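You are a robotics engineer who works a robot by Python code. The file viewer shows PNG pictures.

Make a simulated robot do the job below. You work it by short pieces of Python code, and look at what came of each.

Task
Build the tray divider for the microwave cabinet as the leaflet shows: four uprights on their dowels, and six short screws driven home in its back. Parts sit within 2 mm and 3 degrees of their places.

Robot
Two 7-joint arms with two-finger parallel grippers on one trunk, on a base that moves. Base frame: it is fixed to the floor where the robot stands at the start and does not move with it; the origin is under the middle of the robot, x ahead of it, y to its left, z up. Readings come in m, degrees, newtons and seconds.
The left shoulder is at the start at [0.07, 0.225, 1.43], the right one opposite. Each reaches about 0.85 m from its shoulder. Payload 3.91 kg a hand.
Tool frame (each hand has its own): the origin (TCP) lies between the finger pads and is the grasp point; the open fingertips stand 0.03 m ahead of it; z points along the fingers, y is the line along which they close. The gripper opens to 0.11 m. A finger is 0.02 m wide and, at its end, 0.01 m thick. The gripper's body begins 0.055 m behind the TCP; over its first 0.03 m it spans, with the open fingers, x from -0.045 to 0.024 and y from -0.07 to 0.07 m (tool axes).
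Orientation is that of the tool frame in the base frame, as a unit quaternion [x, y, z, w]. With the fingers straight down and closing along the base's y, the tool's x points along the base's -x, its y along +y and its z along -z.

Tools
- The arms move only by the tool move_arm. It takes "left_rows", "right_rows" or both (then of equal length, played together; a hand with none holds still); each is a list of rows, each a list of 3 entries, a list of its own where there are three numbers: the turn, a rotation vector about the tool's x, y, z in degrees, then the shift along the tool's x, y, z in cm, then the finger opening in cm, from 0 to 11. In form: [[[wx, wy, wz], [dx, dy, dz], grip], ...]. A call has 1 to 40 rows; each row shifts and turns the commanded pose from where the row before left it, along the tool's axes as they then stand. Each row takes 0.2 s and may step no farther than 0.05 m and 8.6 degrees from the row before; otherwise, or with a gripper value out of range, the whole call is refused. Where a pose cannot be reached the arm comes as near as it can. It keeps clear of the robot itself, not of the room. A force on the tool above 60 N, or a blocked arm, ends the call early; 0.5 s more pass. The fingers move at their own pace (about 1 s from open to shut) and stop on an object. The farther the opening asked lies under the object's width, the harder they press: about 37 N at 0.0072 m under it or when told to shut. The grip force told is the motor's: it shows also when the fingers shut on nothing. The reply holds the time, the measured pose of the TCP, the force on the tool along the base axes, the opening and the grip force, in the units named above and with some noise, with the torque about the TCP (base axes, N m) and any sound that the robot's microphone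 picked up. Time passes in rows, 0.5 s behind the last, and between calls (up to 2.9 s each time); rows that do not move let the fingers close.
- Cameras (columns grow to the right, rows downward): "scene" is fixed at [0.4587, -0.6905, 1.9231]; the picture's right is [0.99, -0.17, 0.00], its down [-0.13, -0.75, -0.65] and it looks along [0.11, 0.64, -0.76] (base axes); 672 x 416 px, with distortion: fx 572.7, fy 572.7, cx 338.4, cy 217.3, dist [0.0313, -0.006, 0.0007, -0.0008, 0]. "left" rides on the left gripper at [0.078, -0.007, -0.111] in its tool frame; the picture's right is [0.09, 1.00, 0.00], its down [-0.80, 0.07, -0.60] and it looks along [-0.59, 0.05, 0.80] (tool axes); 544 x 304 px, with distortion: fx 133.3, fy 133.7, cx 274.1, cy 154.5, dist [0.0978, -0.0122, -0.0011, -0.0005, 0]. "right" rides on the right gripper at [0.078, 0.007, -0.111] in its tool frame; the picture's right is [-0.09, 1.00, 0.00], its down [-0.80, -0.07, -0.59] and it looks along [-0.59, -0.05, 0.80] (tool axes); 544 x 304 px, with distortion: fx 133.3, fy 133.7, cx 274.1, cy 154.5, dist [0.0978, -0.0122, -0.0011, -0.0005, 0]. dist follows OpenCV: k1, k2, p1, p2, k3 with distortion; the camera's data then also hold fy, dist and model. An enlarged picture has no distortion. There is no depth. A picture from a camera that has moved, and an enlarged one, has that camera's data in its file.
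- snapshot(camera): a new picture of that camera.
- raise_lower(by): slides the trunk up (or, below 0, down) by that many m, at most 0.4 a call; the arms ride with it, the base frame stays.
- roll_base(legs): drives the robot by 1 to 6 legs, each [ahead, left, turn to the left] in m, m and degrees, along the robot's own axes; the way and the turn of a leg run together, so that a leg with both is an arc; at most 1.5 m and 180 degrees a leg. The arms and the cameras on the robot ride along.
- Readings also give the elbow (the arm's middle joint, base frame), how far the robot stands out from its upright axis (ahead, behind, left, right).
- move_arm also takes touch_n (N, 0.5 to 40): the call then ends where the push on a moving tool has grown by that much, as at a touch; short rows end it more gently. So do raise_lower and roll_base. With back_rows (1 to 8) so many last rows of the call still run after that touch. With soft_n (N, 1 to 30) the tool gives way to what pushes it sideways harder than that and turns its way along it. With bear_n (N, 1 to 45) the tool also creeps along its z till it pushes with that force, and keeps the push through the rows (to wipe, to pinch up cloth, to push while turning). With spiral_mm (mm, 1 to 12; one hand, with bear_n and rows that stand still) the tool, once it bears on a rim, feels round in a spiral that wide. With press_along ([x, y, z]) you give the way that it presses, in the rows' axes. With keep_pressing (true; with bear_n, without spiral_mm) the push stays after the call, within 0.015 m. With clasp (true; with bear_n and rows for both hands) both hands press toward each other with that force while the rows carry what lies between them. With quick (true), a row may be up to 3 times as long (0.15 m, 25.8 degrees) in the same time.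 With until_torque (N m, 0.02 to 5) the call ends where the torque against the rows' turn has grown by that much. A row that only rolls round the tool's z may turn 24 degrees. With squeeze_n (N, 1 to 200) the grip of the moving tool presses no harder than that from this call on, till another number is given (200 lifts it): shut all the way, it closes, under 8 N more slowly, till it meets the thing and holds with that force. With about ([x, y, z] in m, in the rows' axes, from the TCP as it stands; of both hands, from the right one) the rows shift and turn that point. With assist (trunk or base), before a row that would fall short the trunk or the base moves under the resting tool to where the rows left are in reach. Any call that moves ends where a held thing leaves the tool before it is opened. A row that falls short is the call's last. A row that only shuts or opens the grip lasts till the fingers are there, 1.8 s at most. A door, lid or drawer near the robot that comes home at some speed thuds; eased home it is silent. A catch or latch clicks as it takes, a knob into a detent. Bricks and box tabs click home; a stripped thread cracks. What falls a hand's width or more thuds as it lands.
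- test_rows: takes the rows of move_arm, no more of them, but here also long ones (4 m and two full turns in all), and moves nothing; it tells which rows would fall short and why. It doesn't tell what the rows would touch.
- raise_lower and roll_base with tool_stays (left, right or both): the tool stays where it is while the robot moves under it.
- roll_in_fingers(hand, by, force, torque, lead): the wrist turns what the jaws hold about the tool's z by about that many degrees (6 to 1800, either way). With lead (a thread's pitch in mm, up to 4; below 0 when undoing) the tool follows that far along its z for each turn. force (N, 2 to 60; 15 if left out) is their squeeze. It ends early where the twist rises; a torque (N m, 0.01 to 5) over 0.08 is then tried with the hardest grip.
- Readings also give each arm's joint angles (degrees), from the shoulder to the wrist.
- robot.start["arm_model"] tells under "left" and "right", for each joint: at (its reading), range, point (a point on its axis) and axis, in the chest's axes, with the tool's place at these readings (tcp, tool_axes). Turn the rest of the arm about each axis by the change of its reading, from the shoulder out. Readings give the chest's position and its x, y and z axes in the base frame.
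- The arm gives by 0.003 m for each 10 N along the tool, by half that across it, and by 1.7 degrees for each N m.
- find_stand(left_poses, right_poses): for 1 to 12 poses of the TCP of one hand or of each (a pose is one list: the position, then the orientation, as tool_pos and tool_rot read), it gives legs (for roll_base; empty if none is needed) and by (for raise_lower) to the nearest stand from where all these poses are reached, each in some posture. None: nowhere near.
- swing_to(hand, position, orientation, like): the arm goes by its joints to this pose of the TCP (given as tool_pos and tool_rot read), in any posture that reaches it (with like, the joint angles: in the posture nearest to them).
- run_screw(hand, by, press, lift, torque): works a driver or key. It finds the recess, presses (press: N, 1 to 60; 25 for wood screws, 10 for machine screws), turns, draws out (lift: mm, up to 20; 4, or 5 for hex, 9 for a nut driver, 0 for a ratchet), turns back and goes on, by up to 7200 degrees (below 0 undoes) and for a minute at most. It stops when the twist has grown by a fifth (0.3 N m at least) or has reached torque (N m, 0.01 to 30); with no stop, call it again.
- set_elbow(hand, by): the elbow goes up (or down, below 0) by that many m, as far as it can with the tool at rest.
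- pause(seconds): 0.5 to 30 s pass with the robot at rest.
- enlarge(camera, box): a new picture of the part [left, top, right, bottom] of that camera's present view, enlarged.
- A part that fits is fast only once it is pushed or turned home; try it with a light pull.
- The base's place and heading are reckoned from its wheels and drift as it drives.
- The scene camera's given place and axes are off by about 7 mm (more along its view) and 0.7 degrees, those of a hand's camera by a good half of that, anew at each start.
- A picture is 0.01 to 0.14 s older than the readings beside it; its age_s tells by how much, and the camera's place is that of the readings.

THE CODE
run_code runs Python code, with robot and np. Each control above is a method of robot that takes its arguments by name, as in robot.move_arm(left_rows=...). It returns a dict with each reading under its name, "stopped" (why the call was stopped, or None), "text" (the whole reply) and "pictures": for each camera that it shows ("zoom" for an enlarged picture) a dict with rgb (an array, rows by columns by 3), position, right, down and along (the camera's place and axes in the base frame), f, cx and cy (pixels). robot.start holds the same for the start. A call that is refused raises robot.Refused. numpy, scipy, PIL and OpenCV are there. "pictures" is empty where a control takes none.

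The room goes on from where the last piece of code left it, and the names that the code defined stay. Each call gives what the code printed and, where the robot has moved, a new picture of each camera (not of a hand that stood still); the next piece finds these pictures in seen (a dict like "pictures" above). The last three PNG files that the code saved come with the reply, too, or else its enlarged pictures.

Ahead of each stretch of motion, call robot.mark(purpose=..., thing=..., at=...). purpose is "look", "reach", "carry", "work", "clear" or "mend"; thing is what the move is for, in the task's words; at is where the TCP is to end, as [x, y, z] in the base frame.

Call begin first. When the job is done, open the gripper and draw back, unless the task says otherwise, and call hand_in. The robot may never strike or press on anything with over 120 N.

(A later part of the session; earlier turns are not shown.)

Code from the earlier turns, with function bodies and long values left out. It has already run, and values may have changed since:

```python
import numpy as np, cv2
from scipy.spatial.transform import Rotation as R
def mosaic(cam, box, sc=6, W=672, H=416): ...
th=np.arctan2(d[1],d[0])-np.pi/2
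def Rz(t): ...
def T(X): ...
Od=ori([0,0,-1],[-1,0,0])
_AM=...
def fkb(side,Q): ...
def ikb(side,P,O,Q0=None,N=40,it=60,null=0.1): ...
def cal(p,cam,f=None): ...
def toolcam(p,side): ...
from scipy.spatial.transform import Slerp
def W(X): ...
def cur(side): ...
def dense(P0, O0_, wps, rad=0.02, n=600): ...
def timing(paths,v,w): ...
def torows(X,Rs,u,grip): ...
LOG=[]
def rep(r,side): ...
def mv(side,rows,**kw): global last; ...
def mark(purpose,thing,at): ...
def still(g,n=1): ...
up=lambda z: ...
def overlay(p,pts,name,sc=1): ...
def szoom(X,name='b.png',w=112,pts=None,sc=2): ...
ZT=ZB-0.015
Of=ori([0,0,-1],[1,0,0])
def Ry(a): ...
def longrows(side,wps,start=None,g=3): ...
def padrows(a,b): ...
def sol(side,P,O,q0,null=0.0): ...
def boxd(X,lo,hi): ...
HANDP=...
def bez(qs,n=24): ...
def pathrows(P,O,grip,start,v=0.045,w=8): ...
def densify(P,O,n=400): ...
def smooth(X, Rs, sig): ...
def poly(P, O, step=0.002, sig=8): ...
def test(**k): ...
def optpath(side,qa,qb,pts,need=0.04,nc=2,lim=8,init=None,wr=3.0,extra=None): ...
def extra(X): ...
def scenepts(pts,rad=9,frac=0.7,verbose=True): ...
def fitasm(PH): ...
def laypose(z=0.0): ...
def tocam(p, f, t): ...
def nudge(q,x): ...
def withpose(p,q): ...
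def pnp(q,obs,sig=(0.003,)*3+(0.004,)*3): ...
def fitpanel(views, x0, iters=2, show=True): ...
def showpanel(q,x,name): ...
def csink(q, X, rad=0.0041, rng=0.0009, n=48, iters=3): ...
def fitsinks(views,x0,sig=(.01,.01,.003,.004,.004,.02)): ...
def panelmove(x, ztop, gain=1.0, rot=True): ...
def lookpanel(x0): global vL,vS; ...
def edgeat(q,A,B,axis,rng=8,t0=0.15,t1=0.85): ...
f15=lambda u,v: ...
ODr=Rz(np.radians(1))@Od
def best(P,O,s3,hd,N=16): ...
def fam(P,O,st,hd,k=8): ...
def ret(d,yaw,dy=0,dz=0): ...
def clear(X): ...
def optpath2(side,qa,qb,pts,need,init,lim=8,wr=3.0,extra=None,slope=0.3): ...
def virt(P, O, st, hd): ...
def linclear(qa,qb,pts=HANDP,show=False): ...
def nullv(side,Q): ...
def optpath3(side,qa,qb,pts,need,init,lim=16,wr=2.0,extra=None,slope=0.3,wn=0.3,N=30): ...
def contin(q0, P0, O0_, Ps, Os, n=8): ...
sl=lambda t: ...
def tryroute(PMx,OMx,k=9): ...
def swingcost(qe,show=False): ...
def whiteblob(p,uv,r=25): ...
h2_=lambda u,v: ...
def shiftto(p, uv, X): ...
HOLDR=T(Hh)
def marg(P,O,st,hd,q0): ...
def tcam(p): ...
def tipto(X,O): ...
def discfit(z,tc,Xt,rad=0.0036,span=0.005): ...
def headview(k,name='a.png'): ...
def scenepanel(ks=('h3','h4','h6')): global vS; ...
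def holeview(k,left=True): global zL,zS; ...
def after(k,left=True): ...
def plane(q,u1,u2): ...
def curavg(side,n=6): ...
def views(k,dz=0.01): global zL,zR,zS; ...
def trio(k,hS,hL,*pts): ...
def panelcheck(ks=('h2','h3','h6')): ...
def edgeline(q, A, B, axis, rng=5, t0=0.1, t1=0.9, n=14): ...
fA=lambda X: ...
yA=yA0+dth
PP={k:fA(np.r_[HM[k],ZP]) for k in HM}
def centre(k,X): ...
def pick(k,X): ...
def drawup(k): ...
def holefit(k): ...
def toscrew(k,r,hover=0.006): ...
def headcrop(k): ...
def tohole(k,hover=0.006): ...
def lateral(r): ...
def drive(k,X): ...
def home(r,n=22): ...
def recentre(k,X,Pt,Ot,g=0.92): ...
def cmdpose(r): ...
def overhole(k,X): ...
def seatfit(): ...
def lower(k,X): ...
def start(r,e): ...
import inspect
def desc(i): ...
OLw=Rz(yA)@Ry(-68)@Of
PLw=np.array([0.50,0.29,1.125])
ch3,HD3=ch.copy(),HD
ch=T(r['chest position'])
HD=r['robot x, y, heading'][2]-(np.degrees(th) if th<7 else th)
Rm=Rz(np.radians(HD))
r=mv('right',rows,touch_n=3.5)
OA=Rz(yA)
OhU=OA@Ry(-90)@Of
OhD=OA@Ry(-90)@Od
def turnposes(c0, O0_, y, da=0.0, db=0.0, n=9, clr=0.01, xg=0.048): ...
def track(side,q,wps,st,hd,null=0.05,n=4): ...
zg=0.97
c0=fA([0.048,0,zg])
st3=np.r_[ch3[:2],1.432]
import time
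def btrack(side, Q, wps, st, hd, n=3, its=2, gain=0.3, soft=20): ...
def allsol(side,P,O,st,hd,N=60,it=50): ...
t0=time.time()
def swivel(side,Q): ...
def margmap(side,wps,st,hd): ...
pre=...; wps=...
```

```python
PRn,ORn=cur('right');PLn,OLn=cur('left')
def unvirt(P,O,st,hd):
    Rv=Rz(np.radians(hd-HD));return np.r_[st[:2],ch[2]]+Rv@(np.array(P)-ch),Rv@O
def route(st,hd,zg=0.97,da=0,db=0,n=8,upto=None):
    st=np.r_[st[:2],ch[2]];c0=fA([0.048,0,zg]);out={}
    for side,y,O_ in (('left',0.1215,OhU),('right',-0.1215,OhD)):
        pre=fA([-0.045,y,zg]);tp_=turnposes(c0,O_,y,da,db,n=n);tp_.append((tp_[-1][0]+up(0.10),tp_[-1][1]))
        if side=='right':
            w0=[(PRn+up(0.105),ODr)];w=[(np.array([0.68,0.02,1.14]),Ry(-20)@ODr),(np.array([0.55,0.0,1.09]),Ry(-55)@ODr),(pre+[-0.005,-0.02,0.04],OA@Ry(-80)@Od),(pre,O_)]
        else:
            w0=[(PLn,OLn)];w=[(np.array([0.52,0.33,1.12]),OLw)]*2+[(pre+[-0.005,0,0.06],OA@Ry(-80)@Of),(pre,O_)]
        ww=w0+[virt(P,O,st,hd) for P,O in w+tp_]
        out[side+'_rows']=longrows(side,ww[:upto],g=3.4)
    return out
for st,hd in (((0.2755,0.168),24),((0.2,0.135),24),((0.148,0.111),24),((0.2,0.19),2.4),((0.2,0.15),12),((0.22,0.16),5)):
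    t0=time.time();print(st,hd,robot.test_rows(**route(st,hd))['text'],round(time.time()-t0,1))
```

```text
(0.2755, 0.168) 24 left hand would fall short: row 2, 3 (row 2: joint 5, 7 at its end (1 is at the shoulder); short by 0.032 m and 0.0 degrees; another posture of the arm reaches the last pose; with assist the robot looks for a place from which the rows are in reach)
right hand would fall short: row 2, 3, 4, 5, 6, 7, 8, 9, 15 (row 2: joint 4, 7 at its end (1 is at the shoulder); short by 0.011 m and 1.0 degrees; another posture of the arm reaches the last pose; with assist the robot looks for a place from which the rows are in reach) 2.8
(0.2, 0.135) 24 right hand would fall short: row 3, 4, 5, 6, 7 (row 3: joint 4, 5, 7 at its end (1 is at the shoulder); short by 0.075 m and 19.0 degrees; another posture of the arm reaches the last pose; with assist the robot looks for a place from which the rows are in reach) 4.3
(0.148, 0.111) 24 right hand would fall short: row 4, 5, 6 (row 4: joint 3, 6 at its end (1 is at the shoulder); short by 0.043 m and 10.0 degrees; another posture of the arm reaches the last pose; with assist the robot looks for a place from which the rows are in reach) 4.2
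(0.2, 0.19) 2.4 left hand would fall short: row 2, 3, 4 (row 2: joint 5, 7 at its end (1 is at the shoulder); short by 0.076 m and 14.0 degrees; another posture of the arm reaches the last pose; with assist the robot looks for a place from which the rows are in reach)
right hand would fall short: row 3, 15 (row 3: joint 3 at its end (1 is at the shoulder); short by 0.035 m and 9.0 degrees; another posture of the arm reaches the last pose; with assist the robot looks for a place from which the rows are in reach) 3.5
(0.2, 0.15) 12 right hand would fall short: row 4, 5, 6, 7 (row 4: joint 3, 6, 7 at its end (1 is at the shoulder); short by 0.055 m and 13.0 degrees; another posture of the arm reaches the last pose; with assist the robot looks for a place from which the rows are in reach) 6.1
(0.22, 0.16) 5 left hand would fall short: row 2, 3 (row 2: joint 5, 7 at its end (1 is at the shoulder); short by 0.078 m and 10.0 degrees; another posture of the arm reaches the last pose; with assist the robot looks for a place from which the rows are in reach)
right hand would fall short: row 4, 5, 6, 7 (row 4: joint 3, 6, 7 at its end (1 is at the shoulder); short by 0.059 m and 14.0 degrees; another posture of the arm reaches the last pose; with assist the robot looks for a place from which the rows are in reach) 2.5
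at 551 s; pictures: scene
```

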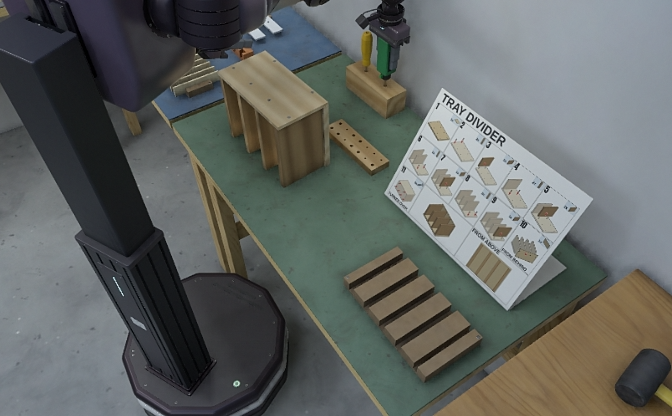

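```python
chS1,HDS1=ch.copy(),HD
stB=ch-Rz(np.radians(HD))@np.array([0.13,0,0]);print(stB)
qtop=sol('right',PRn+up(0.105),ODr,r['right_joint angles'],0.0)[0];print(qtop.round())
def at_stand(st,hd):
    global ch,HD,Rm
    ch=np.array(st,float);HD=hd;Rm=Rz(np.radians(hd))
def extraB(X):
    Xc=(X-ch)@Rm;return boxd(Xc,(-0.1,-0.14,-0.25),(0.13,0.14,0.2))
at_stand(stB,HDS1)
preR=fA([-0.045,-0.1215,zg])
HP2=np.r_[HANDP,[[0,0,-0.2],[0.05,0,-0.2],[-0.05,0,-0.2]]]
res_B=[]
for q0 in ([-27,8,-43,83,73,24,25],[-38,6,-25,88,50,35,15]):
    qb,err,mar,_=sol('right',preR,OhD,q0,0.0);print(qb.round(),err,mar)
    for wr in (1.0,3.0):
        Q,p,o,J,c=optpath('right',qtop,qb,HP2,need=0.04,nc=3,lim=12,wr=wr,extra=extraB);res_B.append((Q,p,o))
        print('wr',wr,'len',np.linalg.norm(np.diff(p,axis=0),axis=1).sum().round(3),'rot',np.degrees((R.from_matrix(o[:-1]).inv()*R.from_matrix(o[1:])).magnitude().sum()).round(),'clear',c.min().round(3),'margin',np.minimum(Q-_AM['right']['rg'][:,0],_AM['right']['rg'][:,1]-Q).min().round())
        for i in range(0,len(Q),4): print('    ',p[i].round(3),o[i][:,2].round(2),Q[i].round().astype(int).tolist())
at_stand(chS1,HDS1)
def chainR(p,o,st,hd,step=2,tail=True,da=0,db=0):
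    w=[(p[i],o[i]) for i in list(range(step,len(p)-1,step))+[len(p)-1]]
    tp_=turnposes(fA([0.048,0,zg]),OhD,-0.1215,da,db,n=8);tp_.append((tp_[-1][0]+up(0.10),tp_[-1][1]))
    return longrows('right',[(PRn+up(0.105),ODr)]+[virt(P,O,st,hd) for P,O in w+(tp_ if tail else [])],g=3.4)
for Q,p,o in res_B:
    rw_=chainR(p,o,stB,HDS1);print(len(rw_),robot.test_rows(right_rows=rw_)['text'])
```

```text
[0.15676172 0.11518296 1.4343    ]
[  95.   13. -132.   33.  -69.   37.  139.]
[-28.   8. -43.  83.  73.  24.  25.] 2.9479004925088787e-16 9.7289238244379
wr 1.0 len 0.561 rot 193.0 clear 0.015 margin 10.0
     [0.866 0.131 1.127] [-0.  0. -1.] [95, 13, -132, 33, -69, 37, 139]
     [0.806 0.168 1.107] [-0.08  0.54 -0.84] [89, 42, -110, 67, -46, 30, 126]
     [0.715 0.184 1.13 ] [ 0.05  0.88 -0.47] [65, 66, -92, 99, -14, 20, 110]
     [0.6   0.186 1.154] [ 0.2   0.97 -0.11] [32, 73, -80, 120, 19, 14, 86]
     [0.529 0.169 1.138] [0.51 0.86 0.1 ] [-2, 61, -71, 123, 47, 15, 59]
     [0.505 0.126 1.056] [0.88 0.47 0.07] [-25, 33, -59, 107, 66, 20, 34]
wr 3.0 len 0.993 rot 132.0 clear 0.015 margin 10.0
     [0.866 0.131 1.127] [-0.  0. -1.] [95, 13, -132, 33, -69, 37, 139]
     [0.791 0.342 1.117] [ 0.23  0.34 -0.91] [85, 15, -97, 57, -56, -4, 141]
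     [0.664 0.47  1.084] [ 0.36  0.64 -0.67] [63, 11, -85, 73, -27, -32, 120]
     [0.527 0.474 1.028] [ 0.39  0.74 -0.55] [36, 9, -83, 83, 10, -41, 84]
     [0.472 0.389 0.983] [ 0.58  0.68 -0.45] [9, 10, -79, 88, 44, -28, 48]
     [0.499 0.222 0.965] [ 0.91  0.34 -0.25] [-14, 12, -65, 87, 68, 0, 24]
[-36.  -2. -28.  87.  55.  35.  16.] 1.8507399554493675e-05 0.5
wr 1.0 len 0.578 rot 199.0 clear 0.015 margin 0.0
     [0.866 0.131 1.127] [-0.  0. -1.] [95, 13, -132, 33, -69, 37, 139]
     [0.805 0.173 1.11 ] [-0.12  0.53 -0.84] [87, 40, -106, 64, -51, 32, 124]
     [0.721 0.195 1.138] [-0.01  0.88 -0.48] [62, 63, -83, 96, -23, 23, 106]
     [0.599 0.2   1.154] [ 0.1   0.99 -0.14] [25, 71, -67, 118, 7, 17, 83]
     [0.519 0.185 1.135] [0.4  0.91 0.09] [-11, 59, -57, 122, 32, 18, 55]
     [0.504 0.132 1.052] [0.84 0.53 0.07] [-35, 29, -45, 108, 49, 26, 28]
wr 3.0 len 1.003 rot 136.0 clear 0.015 margin 0.0
     [0.866 0.131 1.127] [-0.  0. -1.] [95, 13, -132, 33, -69, 37, 139]
     [0.793 0.335 1.114] [ 0.22  0.35 -0.91] [84, 16, -95, 56, -57, -4, 139]
     [0.662 0.471 1.082] [ 0.33  0.64 -0.69] [62, 11, -83, 72, -29, -31, 117]
     [0.52  0.474 1.02 ] [ 0.35  0.76 -0.55] [33, 9, -80, 83, 7, -38, 81]
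     [0.462 0.37  0.971] [ 0.55  0.7  -0.46] [3, 13, -74, 90, 40, -24, 45]
     [0.492 0.203 0.966] [ 0.9   0.37 -0.25] [-23, 12, -56, 92, 59, 7, 19]
23 right hand would fall short: row 22 (row 22: the arm would meet the robot's body; short by 0.005 m and 2.0 degrees; another posture of the arm reaches the last pose; with assist the robot looks for a place from which the rows are in reach)
23 right hand would fall short: row 7, 8, 9, 10, 11, 12, 13, 14, 15, 16, 17, 18, 19, 20, 21, 22, 23 (row 7: the arm would meet the other arm; short by 0.063 m and 3.0 degrees; another posture of the arm reaches the last pose; with assist the robot looks for a place from which the rows are in reach)
23 right hand would fall short: row 22 (row 22: the arm would meet the robot's body; short by 0.005 m and 2.0 degrees; another posture of the arm reaches the last pose; with assist the robot looks for a place from which the rows are in reach)
23 right hand would fall short: row 7, 8, 9, 10, 11, 12, 13, 14, 15, 16, 17, 18, 19, 20, 21, 22, 23 (row 7: the arm would meet the other arm; short by 0.068 m and 4.0 degrees; another posture of the arm reaches the last pose; with assist the robot looks for a place from which the rows are in reach)
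at 551 s; pictures: scene
```

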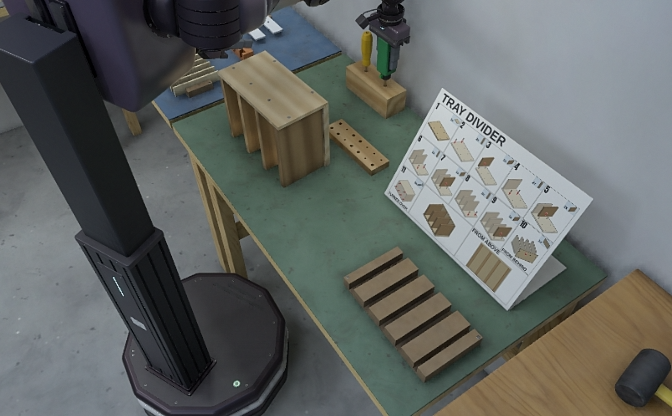

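```python
def transit(st,hd):
    at_stand(st,hd)
    Q0=allsol('right',preR,OhD,st,hd,N=120,it=40);rg_=_AM['right']['rg'];mar=np.minimum(Q0-rg_[:,0],rg_[:,1]-Q0).min(1);qb=Q0[np.argmax(mar)]
    out=optpath('right',qtop,qb,HP2,need=0.04,nc=3,lim=12,wr=1.3,extra=extraB)
    at_stand(chS1,HDS1);return out
def both(st,hd,p,o,da,db,step=2):
    rr=chainR(p,o,st,hd,step,da=da,db=db);n0=len(rr)-10
    preL=fA([-0.045,0.1215,zg]);PLv,OLv=unvirt(PLn,OLn,st,hd)
    paL=dense(PLv,OLv,[(np.r_[preL[0]-0.01,preL[1]+0.01,1.11],None,0.04),(preL,OhU)])
    w=[(paL[0][i],paL[1][i].as_matrix()) for i in np.linspace(0,599,n0).astype(int)]
    tp_=turnposes(fA([0.048,0,zg]),OhU,0.1215,da,db,n=8);tp_.append((tp_[-1][0]+up(0.10),tp_[-1][1]))
    rl=longrows('left',[virt(P,O,st,hd) for P,O in w+tp_],g=3.4);return dict(left_rows=rl,right_rows=rr)
TR={}
for st,hd in (((0.157,0.115),24),((0.19,0.14),12),((0.19,0.16),8)):
    st=np.r_[st,chS1[2]];Q,p,o,J,c=transit(st,hd);TR[hd]=(st,Q,p,o)
    print(st,hd,'len',np.linalg.norm(np.diff(p,axis=0),axis=1).sum().round(3),'rot',np.degrees((R.from_matrix(o[:-1]).inv()*R.from_matrix(o[1:])).magnitude().sum()).round(),'clear',c.min().round(3),Q[-1].round())
    for da,db in ((0.02,0),(0.04,-0.02),(0.02,-0.04)):
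        print('   ',da,db,robot.test_rows(**both(st,hd,p,o,da,db))['text'][:330])
```

```text
[0.157  0.115  1.4343] 24 len 0.973 rot 195.0 clear 0.015 [-28.   8. -43.  83.  73.  24.  25.]
    0.02 0 left hand would fall short: row 10 (row 10: the arm would meet the other arm; short by 0.007 m and 1.0 degrees; another posture of the arm reaches the last pose; with assist the robot looks for a place from which the rows are in reach)
right hand would fall short: row 7, 8, 9, 10, 22, 23 (row 7: the arm would meet the other arm;
    0.04 -0.02 left hand would fall short: row 10 (row 10: the arm would meet the other arm; short by 0.007 m and 1.0 degrees; another posture of the arm reaches the last pose; with assist the robot looks for a place from which the rows are in reach)
right hand would fall short: row 7, 8, 9, 10, 23 (row 7: the arm would meet the other arm; sho
    0.02 -0.04 left hand would fall short: row 10 (row 10: the arm would meet the other arm; short by 0.007 m and 1.0 degrees; another posture of the arm reaches the last pose; with assist the robot looks for a place from which the rows are in reach)
right hand would fall short: row 7, 8, 9, 10, 23 (row 7: the arm would meet the other arm; sho
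[0.19   0.14   1.4343] 12 len 0.515 rot 187.0 clear 0.015 [-27.  11. -50.  84.  69.  26.  23.]
    0.02 0 left hand would fall short: row 23 (row 23: the arm would meet the robot's body; short by 0.047 m and 0.0 degrees; another posture of the arm reaches the last pose; with assist the robot looks for a place from which the rows are in reach)
right hand would fall short: row 22, 23 (row 22: the arm would meet the robot's body; short
    0.04 -0.02 left hand would fall short: row 23 (row 23: the arm would meet the robot's body; short by 0.049 m and 0.0 degrees; another posture of the arm reaches the last pose; with assist the robot looks for a place from which the rows are in reach)
right hand would fall short: row 23 (row 23: the arm would meet the robot's body; short by 
    0.02 -0.04 right hand would fall short: row 23 (row 23: the arm would meet the robot's body; short by 0.101 m and 0.0 degrees; another posture of the arm reaches the last pose; with assist the robot looks for a place from which the rows are in reach)
[0.19   0.16   1.4343] 8 len 0.485 rot 178.0 clear 0.015 [-26.  15. -52.  85.  67.  25.  24.]
    0.02 0 right hand would fall short: row 23 (row 23: the arm would meet the robot's body; short by 0.098 m and 0.0 degrees; another posture of the arm reaches the last pose; with assist the robot looks for a place from which the rows are in reach)
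    0.04 -0.02 right hand would fall short: row 23 (row 23: the arm would meet the robot's body; short by 0.087 m and 0.0 degrees; another posture of the arm reaches the last pose; with assist the robot looks for a place from which the rows are in reach)
    0.02 -0.04 right hand would fall short: row 23 (row 23: the arm would meet the robot's body; short by 0.086 m and 0.0 degrees; another posture of the arm reaches the last pose; with assist the robot looks for a place from which the rows are in reach)
at 551 s; pictures: scene
```

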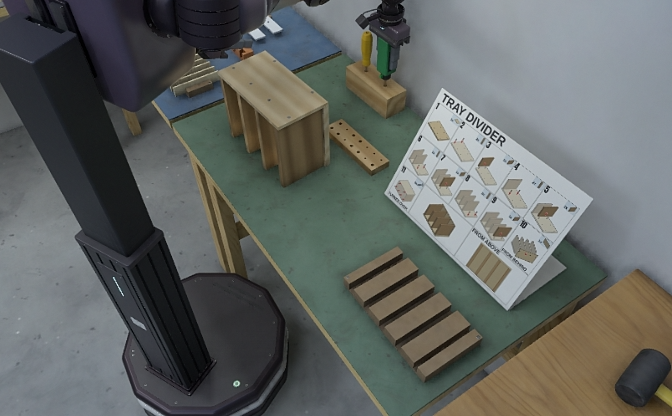

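```python
def chain2(st,hd,p,o,da,db,outv,zg_=zg):
    w=[(p[i],o[i]) for i in list(range(2,len(p)-1,2))+[len(p)-1]]
    tp_=turnposes(fA([0.048,0,zg_]),OhD,-0.1215,da,db,n=8)
    tp_+=[(tp_[-1][0]+OA@np.array(outv)*t,tp_[-1][1]) for t in (1/3,2/3,1)]
    return longrows('right',[(PRn+up(0.105),ODr)]+[virt(P,O,st,hd) for P,O in w+tp_],g=3.4)
for st,hd in (((0.19,0.16),8),((0.15,0.16),8),((0.16,0.2),3),((0.17,0.12),8)):
    st=np.r_[st,chS1[2]];Q,p,o,J,c=transit(st,hd);TR[tuple(st[:2])+(hd,)]=(st,Q,p,o)
    print(st,hd,'len',np.linalg.norm(np.diff(p,axis=0),axis=1).sum().round(3),'rot',np.degrees((R.from_matrix(o[:-1]).inv()*R.from_matrix(o[1:])).magnitude().sum()).round(),'clear',c.min().round(3),Q[-1].round())
    for da,db,outv in ((0.045,0,(0,0,0.1)),(0.045,-0.04,(0.03,0,0.1)),(0.045,-0.02,(-0.16,0,0.02)),(0.045,0.03,(0,0,0.1))):
        print('   ',da,db,outv,robot.test_rows(right_rows=chain2(st,hd,p,o,da,db,outv))['text'][:150])
```

```text
[0.19   0.16   1.4343] 8 len 0.485 rot 178.0 clear 0.015 [-26.  15. -52.  85.  67.  25.  24.]
    0.045 0 (0, 0, 0.1) right hand would fall short: row 23, 25 (row 23: the arm would meet the robot's body; short by 0.021 m and 0.0 degrees; another posture of the arm rea
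    0.045 -0.04 (0.03, 0, 0.1) right hand would fall short: row 23, 24, 25 (row 23: the arm would meet the robot's body; short by 0.022 m and 0.0 degrees; another posture of the arm
    0.045 -0.02 (-0.16, 0, 0.02) every row is in reach
    0.045 0.03 (0, 0, 0.1) right hand would fall short: row 23 (row 23: the arm would meet the robot's body; short by 0.021 m and 0.0 degrees; another posture of the arm reaches
[0.15   0.16   1.4343] 8 len 0.444 rot 173.0 clear 0.015 [-21.  15. -52.  84.  65.  21.  24.]
    0.045 0 (0, 0, 0.1) right hand would fall short: row 24, 25 (row 24: the arm would meet the robot's body; short by 0.03 m and 0.0 degrees; another posture of the arm reac
    0.045 -0.04 (0.03, 0, 0.1) right hand would fall short: row 24, 25 (row 24: the arm would meet the robot's body; short by 0.022 m and 0.0 degrees; another posture of the arm rea
    0.045 -0.02 (-0.16, 0, 0.02) every row is in reach
    0.045 0.03 (0, 0, 0.1) right hand would fall short: row 24 (row 24: the arm would meet the robot's body; short by 0.032 m and 0.0 degrees; another posture of the arm reaches
[0.16   0.2    1.4343] 3 len 0.458 rot 173.0 clear 0.015 [-21.  21. -53.  86.  62.  21.  26.]
    0.045 0 (0, 0, 0.1) right hand would fall short: row 25 (row 25: the arm would meet the robot's body; short by 0.033 m and 0.0 degrees; another posture of the arm reaches
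    0.045 -0.04 (0.03, 0, 0.1) right hand would fall short: row 25 (row 25: the arm would meet the robot's body; short by 0.034 m and 0.0 degrees; another posture of the arm reaches
    0.045 -0.02 (-0.16, 0, 0.02) every row is in reach
    0.045 0.03 (0, 0, 0.1) right hand would fall short: row 25 (row 25: the arm would meet the robot's body; short by 0.033 m and 0.0 degrees; another posture of the arm reaches
[0.17   0.12   1.4343] 8 len 0.473 rot 182.0 clear 0.015 [-18.  11. -59.  79.  72.  20.  24.]
    0.045 0 (0, 0, 0.1) right hand would fall short: row 23 (row 23: the arm would meet the robot's body; short by 0.02 m and 0.0 degrees; another posture of the arm reaches 
    0.045 -0.04 (0.03, 0, 0.1) right hand would fall short: row 23, 25 (row 23: the arm would meet the robot's body; short by 0.021 m and 0.0 degrees; another posture of the arm rea
    0.045 -0.02 (-0.16, 0, 0.02) every row is in reach
    0.045 0.03 (0, 0, 0.1) right hand would fall short: row 23 (row 23: the arm would meet the robot's body; short by 0.021 m and 0.0 degrees; another posture of the arm reaches
at 551 s; pictures: scene
```

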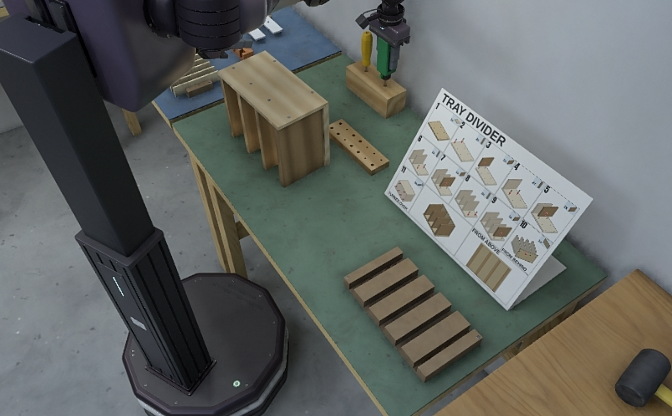

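```python
stT=np.array([0.17,0.17,chS1[2]]);hdT=6
Q,p,o,J,c=transit(stT,hdT);print('len',np.linalg.norm(np.diff(p,axis=0),axis=1).sum().round(3),c.round(3))
for i in range(0,len(Q),3): print('    ',p[i].round(3),o[i][:,2].round(2),Q[i].round().astype(int).tolist())
def both2(st,hd,p,o,da,db,outv,pitch):
    out={}
    for side,y,O_ in (('right',-0.1215,OhD),('left',0.1215,OhU)):
        tp_=turnposes(fA([0.048,0,zg]),O_,y,da,db,n=8);Pe_,Oe_=tp_[-1]
        tp_+=[(Pe_+OA@np.array(outv)*t,R.from_rotvec(-OA[:,1]*np.radians(pitch)*t).as_matrix()@Oe_) for t in (1/3,2/3,1)]
        if side=='right':
            w=[(p[i],o[i]) for i in list(range(2,len(p)-1,2))+[len(p)-1]];n0=len(w)+1
            out['right_rows']=longrows('right',[(PRn+up(0.105),ODr)]+[virt(P,O,st,hd) for P,O in w+tp_],g=3.4)
        else:
            preL=fA([-0.045,0.1215,zg]);PLv,OLv=unvirt(PLn,OLn,st,hd);paL=dense(PLv,OLv,[(np.r_[preL[0]-0.01,preL[1]-0.01,1.11],None,0.04),(preL,OhU)])
            w=[(paL[0][i],paL[1][i].as_matrix()) for i in np.minimum(np.linspace(0,800,n0),599).astype(int)]
            out['left_rows']=longrows('left',[virt(P,O,st,hd) for P,O in w+tp_],g=3.4)
    return out
for da,db,outv,pitch in ((0.045,-0.02,(-0.06,0,0.11),30),(0.045,-0.02,(-0.1,0,0.11),45),(0.04,0,(-0.06,0,0.11),30)):
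    print(da,db,outv,pitch,robot.test_rows(**both2(stT,hdT,p,o,da,db,outv,pitch))['text'][:400])
```

```text
len 0.464 [0.063 0.063 0.059 0.046 0.04  0.04  0.045 0.054 0.067 0.061 0.048 0.042 0.04  0.036 0.034 0.034 0.034 0.032 0.027 0.022 0.021 0.024 0.022 0.015]
     [ 0.85  -0.034  1.127] [-0.  0. -1.] [95, 13, -132, 33, -69, 37, 139]
     [ 0.828 -0.02   1.098] [ 0.05  0.36 -0.93] [93, 33, -119, 55, -53, 33, 129]
     [ 0.802 -0.001  1.082] [ 0.23  0.65 -0.72] [80, 51, -105, 72, -31, 29, 117]
     [0.76  0.005 1.083] [ 0.41  0.79 -0.45] [61, 64, -93, 87, -6, 25, 103]
     [0.69  0.02  1.087] [ 0.53  0.83 -0.18] [37, 69, -84, 98, 19, 25, 87]
     [0.61  0.043 1.088] [0.63 0.77 0.07] [14, 66, -77, 104, 42, 27, 70]
     [0.545 0.058 1.078] [0.79 0.58 0.22] [-6, 53, -70, 104, 59, 29, 51]
     [0.516 0.071 1.033] [0.95 0.27 0.17] [-19, 33, -61, 96, 66, 27, 34]
0.045 -0.02 (-0.06, 0, 0.11) 30 every row is in reach
0.045 -0.02 (-0.1, 0, 0.11) 45 every row is in reach
0.04 0 (-0.06, 0, 0.11) 30 every row is in reach
at 551 s; pictures: scene
```

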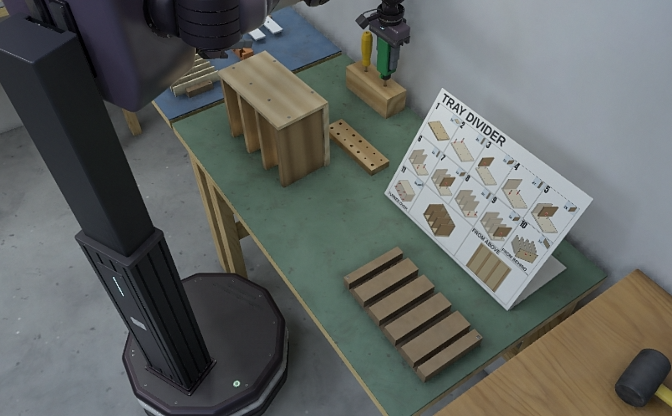

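```python
rows=still(5.6,1)+[[[0,0,0],[0,0,-x],g_] for x,g_ in ((0.6,5.6),(1.4,5.6),(2.0,5.6),(2.4,5.6),(2.2,5.6),(1.6,5.6),(0.8,5.6))]
test(right_rows=rows)
mark('clear','electric driver',PRn+up(0.11))
r=mv('right',rows)
zs=szoom(HOLDR+up(0.07),w=200)
```

```text
every row is in reach
right stopped None | pos [0.9849 0.1854 1.1318] F [-0.8  1.3 -0.1] M [ 0.    0.03 -0.05] w 0.0558 0.1 q [94.3, 11.6, -129.5, 29.1, -72.9, 35.5, 134.1] trunk 0.011
    ["right joints allow a turn about the tool's z of: [50.0, -320.0]"]
at 553 s; pictures: scene, right, b.png
```

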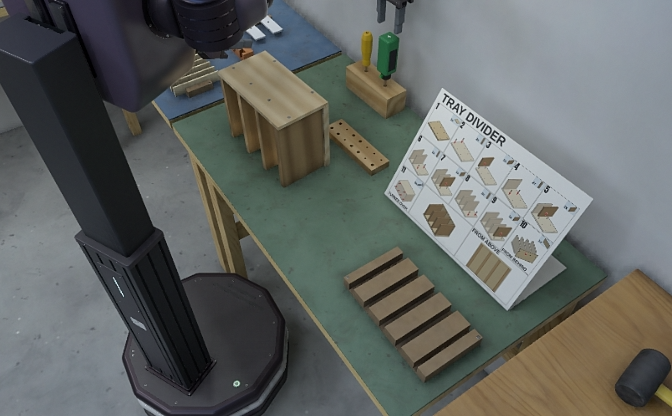

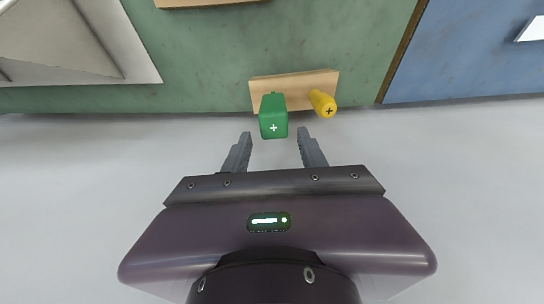

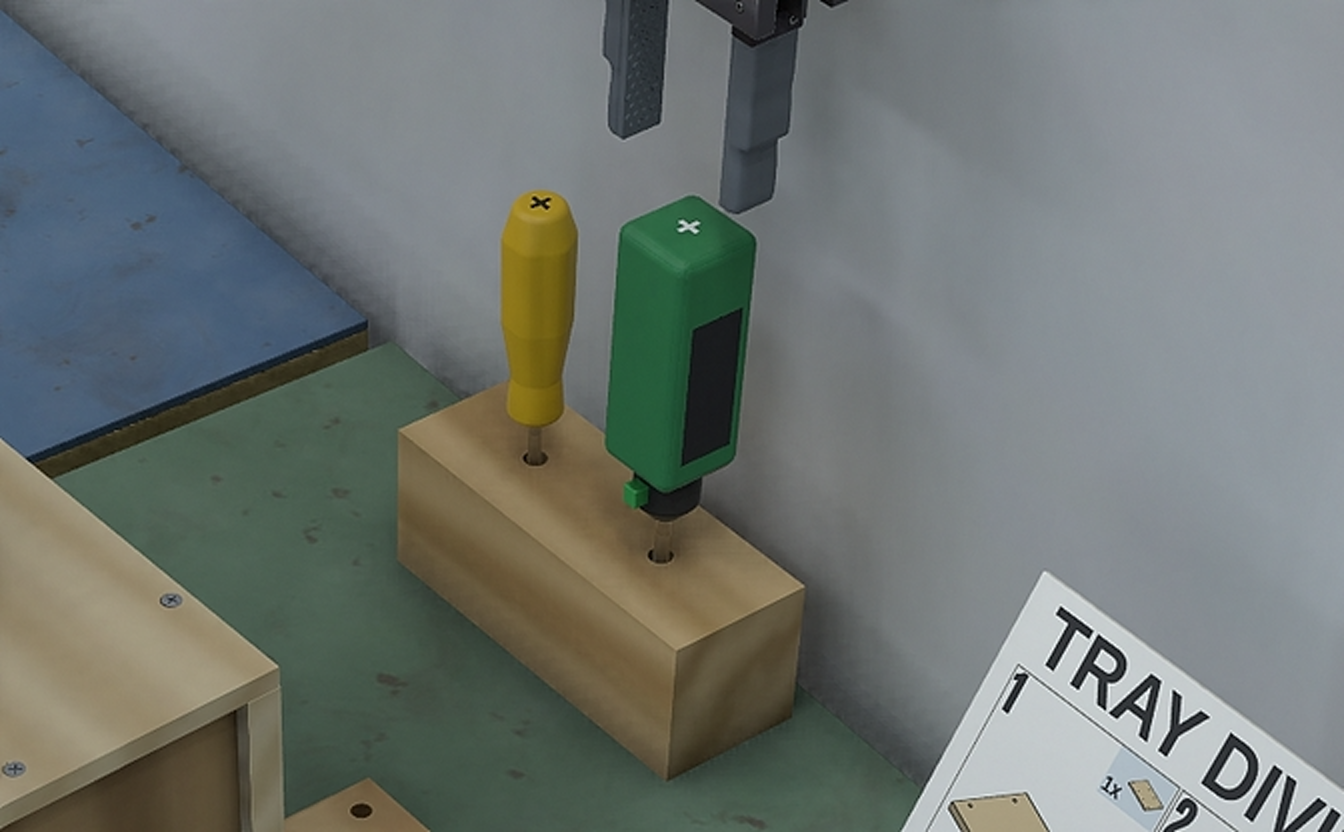

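```python
ph=np.radians(hdT-HD);uv_=Rz(-np.radians(HD)-ph/2)@np.r_[(stT-ch)[:2],0]/np.sinc(ph/2/np.pi);print(uv_,np.degrees(ph))
Pe_,_=unvirt(*cur('right'),stT,hdT);print(Pe_)
mark('reach','tray divider',Pe_)
r=robot.roll_base(legs=[[round(float(uv_[0]),4),round(float(uv_[1]),4),round(float(np.degrees(ph)),2)]]);last=r;LOG.append(r);rep(r,'left');rep(r,'right')
at_stand(T(r['chest position']),r['robot x, y, heading'][2]-(np.degrees(th) if th<7 else th));print(ch,HD)
mL=mosaic('left',[170,20,400,190],W=544,H=304)
overlay(cal(mL,'left'),{k:W(v) for k,v in PP.items()},'a.png',1)
```

```text
[-0.1018513   0.02932682  0.        ] -17.985121172731613
[ 0.8506938  -0.03351241  1.13406466]
left stopped None | pos [0.5565 0.2277 1.1216] F [-0.2  0.3  0.5] M [0.02 0.02 0.  ] w 0.034 0.0 q [27.5, 39.9, -96.5, 126.5, 64.6, -42.7, -165.0] trunk 0.011
right stopped None | pos [ 0.8488 -0.0335  1.135 ] F [0.4 0.7 0.2] M [-0.02 -0.01  0.03] w 0.0558 0.1 q [94.3, 11.5, -129.6, 28.9, -72.9, 35.6, 134.0] trunk 0.011
[0.16364236 0.16865618 1.434     ] 5.885121172731612
at 555 s; pictures: scene, right, left, a.png
```

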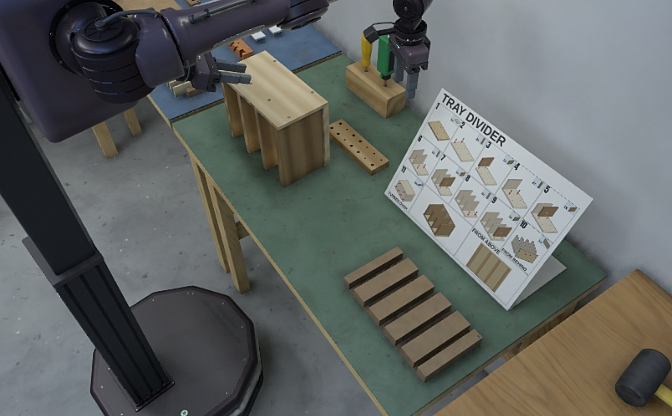

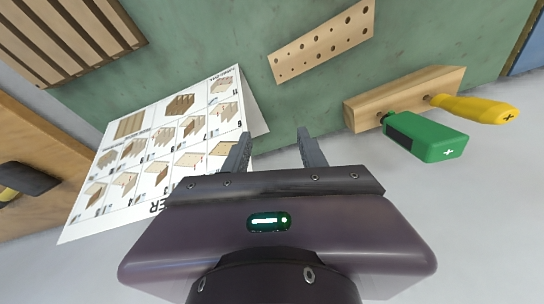

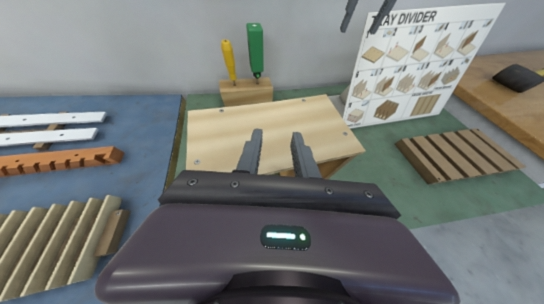

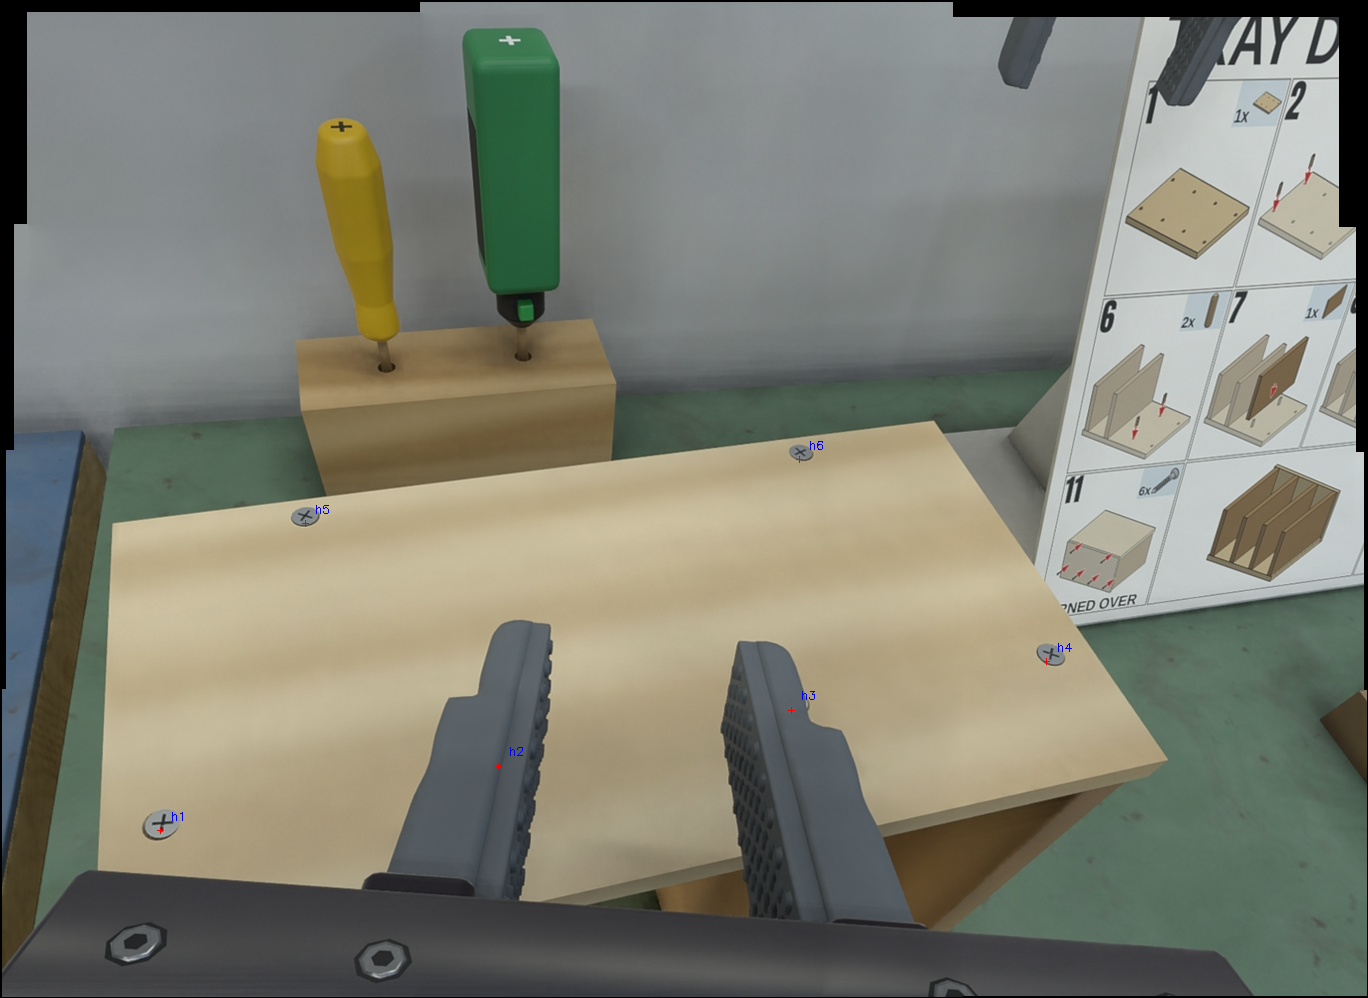

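```python
preR=fA([-0.05,-0.1215,zg]);preL=fA([-0.05,0.1215,zg])
PR,OR_=cur('right');PL,OL=cur('left')
qa=np.array(r['right_joint angles']);qb=sol('right',preR,OhD,[-22,16,-52,85,65,22,24],0.0)[0];print(qb.round())
Q,p,o,J,c=optpath('right',qa,qb,HP2,need=0.045,nc=3,lim=12,wr=1.3,extra=extraB)
tt=np.linspace(0,1,len(p))[:,None];p=p+(PR-p[0])*(1-tt)+(preR-p[-1])*tt
paR=poly([PR]+list(p[1:-1])+[preR],[OR_]+list(o[1:-1])+[OhD])
paL=dense(PL,OL,[(np.r_[preL[0]-0.008,preL[1]-0.015,1.125],OA@Ry(-76)@Of,0.05),(preL+[-0.004,0,0.05],OA@Ry(-86)@Of,0.03),(preL,OhU)])
rr=torows(*paR,timing([paR],0.04,8),lambda u,P:5.6 if u<0.4 else 3.4)+still(3.4,1);rl=torows(*paL,timing([paL],0.02,5),3.4)
rl,rr=padrows(rl,rr);print(len(rr));test(left_rows=rl,right_rows=rr)
for nm,pa_ in (('R',paR),('L',paL)):
    X=pa_[0][:,None]+np.einsum('nij,kj->nki',pa_[1].as_matrix(),HP2);cc_=clear(X).min(1);print(nm,cc_[::max(len(cc_)//20,1)].round(3),cc_.min().round(3),X[...,2].min().round(3))
```

```text
[-22.  17. -53.  85.  65.  22.  24.]
25
left hand would fall short: row 4 (row 4: joint 5, 7 at its end (1 is at the shoulder); short by 0.009 m and 2.0 degrees; another posture of the arm reaches the last pose; with assist the robot looks for a place from which the rows are in reach)
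R [0.068 0.067 0.061 0.048 0.044 0.046 0.054 0.07  0.056 0.046 0.043 0.04  0.038 0.037 0.035 0.031 0.025 0.024 0.025 0.022 0.021] 0.02 0.87
L [0.054 0.055 0.055 0.056 0.058 0.058 0.057 0.055 0.052 0.047 0.041 0.035 0.028 0.026 0.025 0.025 0.024 0.023 0.022 0.021] 0.02 0.92
at 555 s; pictures: scene
```

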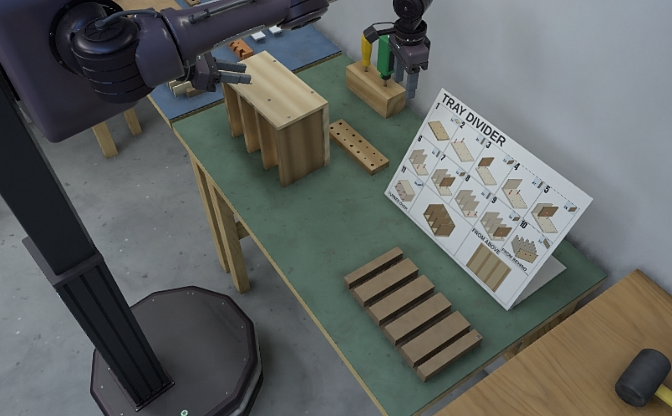

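```python
zg=0.978
preR=fA([-0.05,-0.1215,zg]);preL=fA([-0.05,0.1215,zg])
def jroute(side,P0,O0_,P1,O1,qn,nc=3,lim=12):
    qa=np.array(r[side+'_joint angles']);qb=sol(side,P1,O1,qn,0.0)[0]
    Q,p,o,J,c=optpath(side,qa,qb,HP2,need=0.045,nc=nc,lim=lim,wr=1.3,extra=extraB)
    tt=np.linspace(0,1,len(p))[:,None];p=p+(P0-p[0])*(1-tt)+(P1-p[-1])*tt;print(side,qb.round())
    return poly([P0]+list(p[1:-1])+[P1],[O0_]+list(o[1:-1])+[O1])
paR=jroute('right',PR,OR_,preR,OhD,[-22,16,-52,85,65,22,24]);paL=jroute('left',PL,OL,preL,OhU,[-15,24,-62,85,63,20,-152],nc=2,lim=7)
rr=torows(*paR,timing([paR],0.04,8),lambda u,P:5.6 if u<0.4 else 3.4)+still(3.4,1);rl=torows(*paL,timing([paL],0.02,5),3.4)
rl,rr=padrows(rl,rr);t=robot.test_rows(left_rows=rl,right_rows=rr)['text'];print(len(rr),t);cm=1
for nm,pa_ in (('R',paR),('L',paL)):
    X=pa_[0][:,None]+np.einsum('nij,kj->nki',pa_[1].as_matrix(),HP2);cc_=clear(X).min(1);print(nm,cc_[::max(len(cc_)//20,1)].round(3),cc_.min().round(3),X[...,2].min().round(3));cm=min(cm,cc_.min())
print(paL[0][::12].round(3))
if t.startswith('every') and cm>0.017:
    mark('reach','tray divider',preR)
    r=robot.move_arm(left_rows=rl,right_rows=rr);last=r;LOG.append(r);rep(r,'left');rep(r,'right')
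```

```text
right [-23.  17. -53.  87.  65.  21.  23.]
left [ -16.   26.  -60.   88.   65.   17. -152.]
20 every row is in reach
R [0.068 0.064 0.058 0.047 0.044 0.045 0.051 0.063 0.059 0.051 0.047 0.043 0.04  0.036 0.034 0.032 0.029 0.024 0.02  0.021 0.021] 0.019 0.878
L [0.054 0.053 0.053 0.052 0.05  0.048 0.045 0.043 0.04  0.037 0.035 0.032 0.031 0.031 0.031 0.031 0.03  0.028 0.027 0.025 0.023 0.02 ] 0.02 0.928
[[0.555 0.228 1.123]
 [0.545 0.242 1.117]
 [0.53  0.257 1.11 ]
 [0.514 0.271 1.099]
 [0.502 0.284 1.082]
 [0.496 0.294 1.062]
 [0.496 0.303 1.039]
 [0.498 0.311 1.017]
 [0.503 0.319 0.995]]
left stopped None | pos [0.5083 0.3274 0.9784] F [-0.2  0.2 -0.1] M [-0.    0.01 -0.02] w 0.034 0.1 q [-11.5, 27.6, -67.4, 87.2, 70.1, 13.0, -149.9] trunk 0.011
    ["left joints allow a turn about the tool's z of: [20.0, -340.0]", "right joints allow a turn about the tool's z of: [180.0, -200.0]"]
right stopped None | pos [0.5196 0.0826 0.9784] F [-0.1  0.5 -0.7] M [-0.02 -0.01 -0.01] w 0.0337 0.1 q [-8.0, 24.0, -75.3, 83.4, 82.5, 7.1, 31.4] trunk 0.011
    ["left joints allow a turn about the tool's z of: [20.0, -340.0]", "right joints allow a turn about the tool's z of: [180.0, -200.0]"]
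at 560 s; pictures: scene, right, left
```

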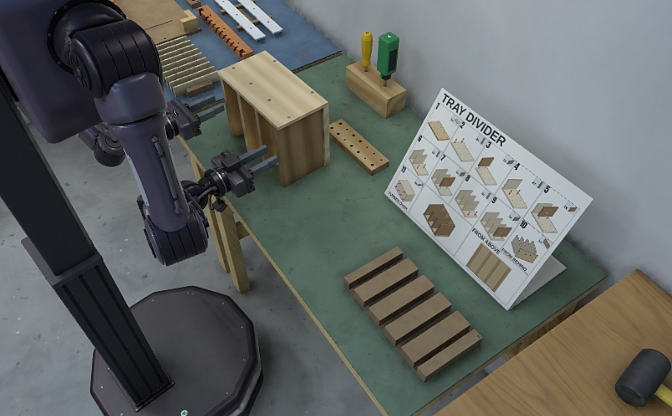

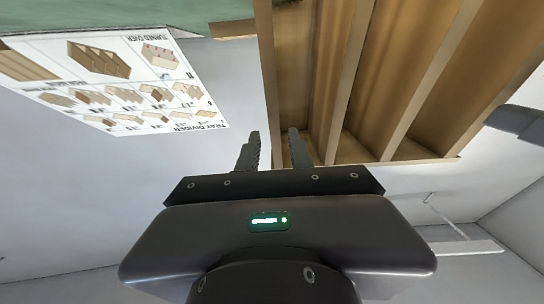

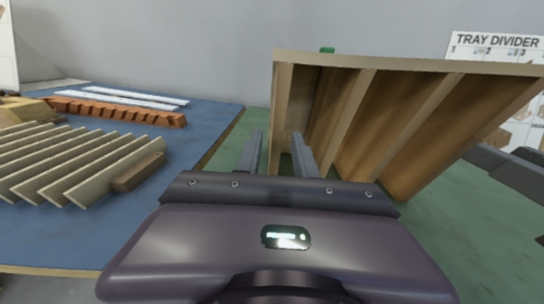

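```python
mL=mosaic('left',[235,30,420,175],W=544,H=304);mR=mosaic('right',[235,10,420,172],W=544,H=304)
PL,OL=cur('left');PR,OR_=cur('right');print(PL,PR,np.degrees(R.from_matrix(OhU.T@OL).as_rotvec()).round(2),np.degrees(R.from_matrix(OhD.T@OR_).as_rotvec()).round(2))
tcL=toolcam(mL,'left');tcR=toolcam(mR,'right')
ptsL={f'{i}{j}':(fA([0,0.1215+s_*0.0075,z_])-PL)@OL for i,s_ in enumerate((-1,1)) for j,z_ in enumerate((0.90,0.95,1.0,1.0467))}
ptsR={f'{i}{j}':(fA([0,-0.1215+s_*0.0075,z_])-PR)@OR_ for i,s_ in enumerate((-1,1)) for j,z_ in enumerate((ZT,0.90,0.95,1.0,1.0467))}
overlay(tcL,ptsL,'a.png',1);overlay(tcR,ptsR,'b.png',1)
zs=szoom(PR+np.array([-0.03,0,-0.04]),name='c.png',w=170) if 'name' in inspect.signature(szoom).parameters else szoom(PR+np.array([-0.03,0,-0.04]),'c.png',w=170)
```

```text
[0.5078584  0.32739898 0.98001355] [0.51774879 0.08195222 0.97876409] [-0.06  0.17  0.12] [-0.25 -0.26  0.31]
at 560 s; pictures: a.png, b.png, c.png
```

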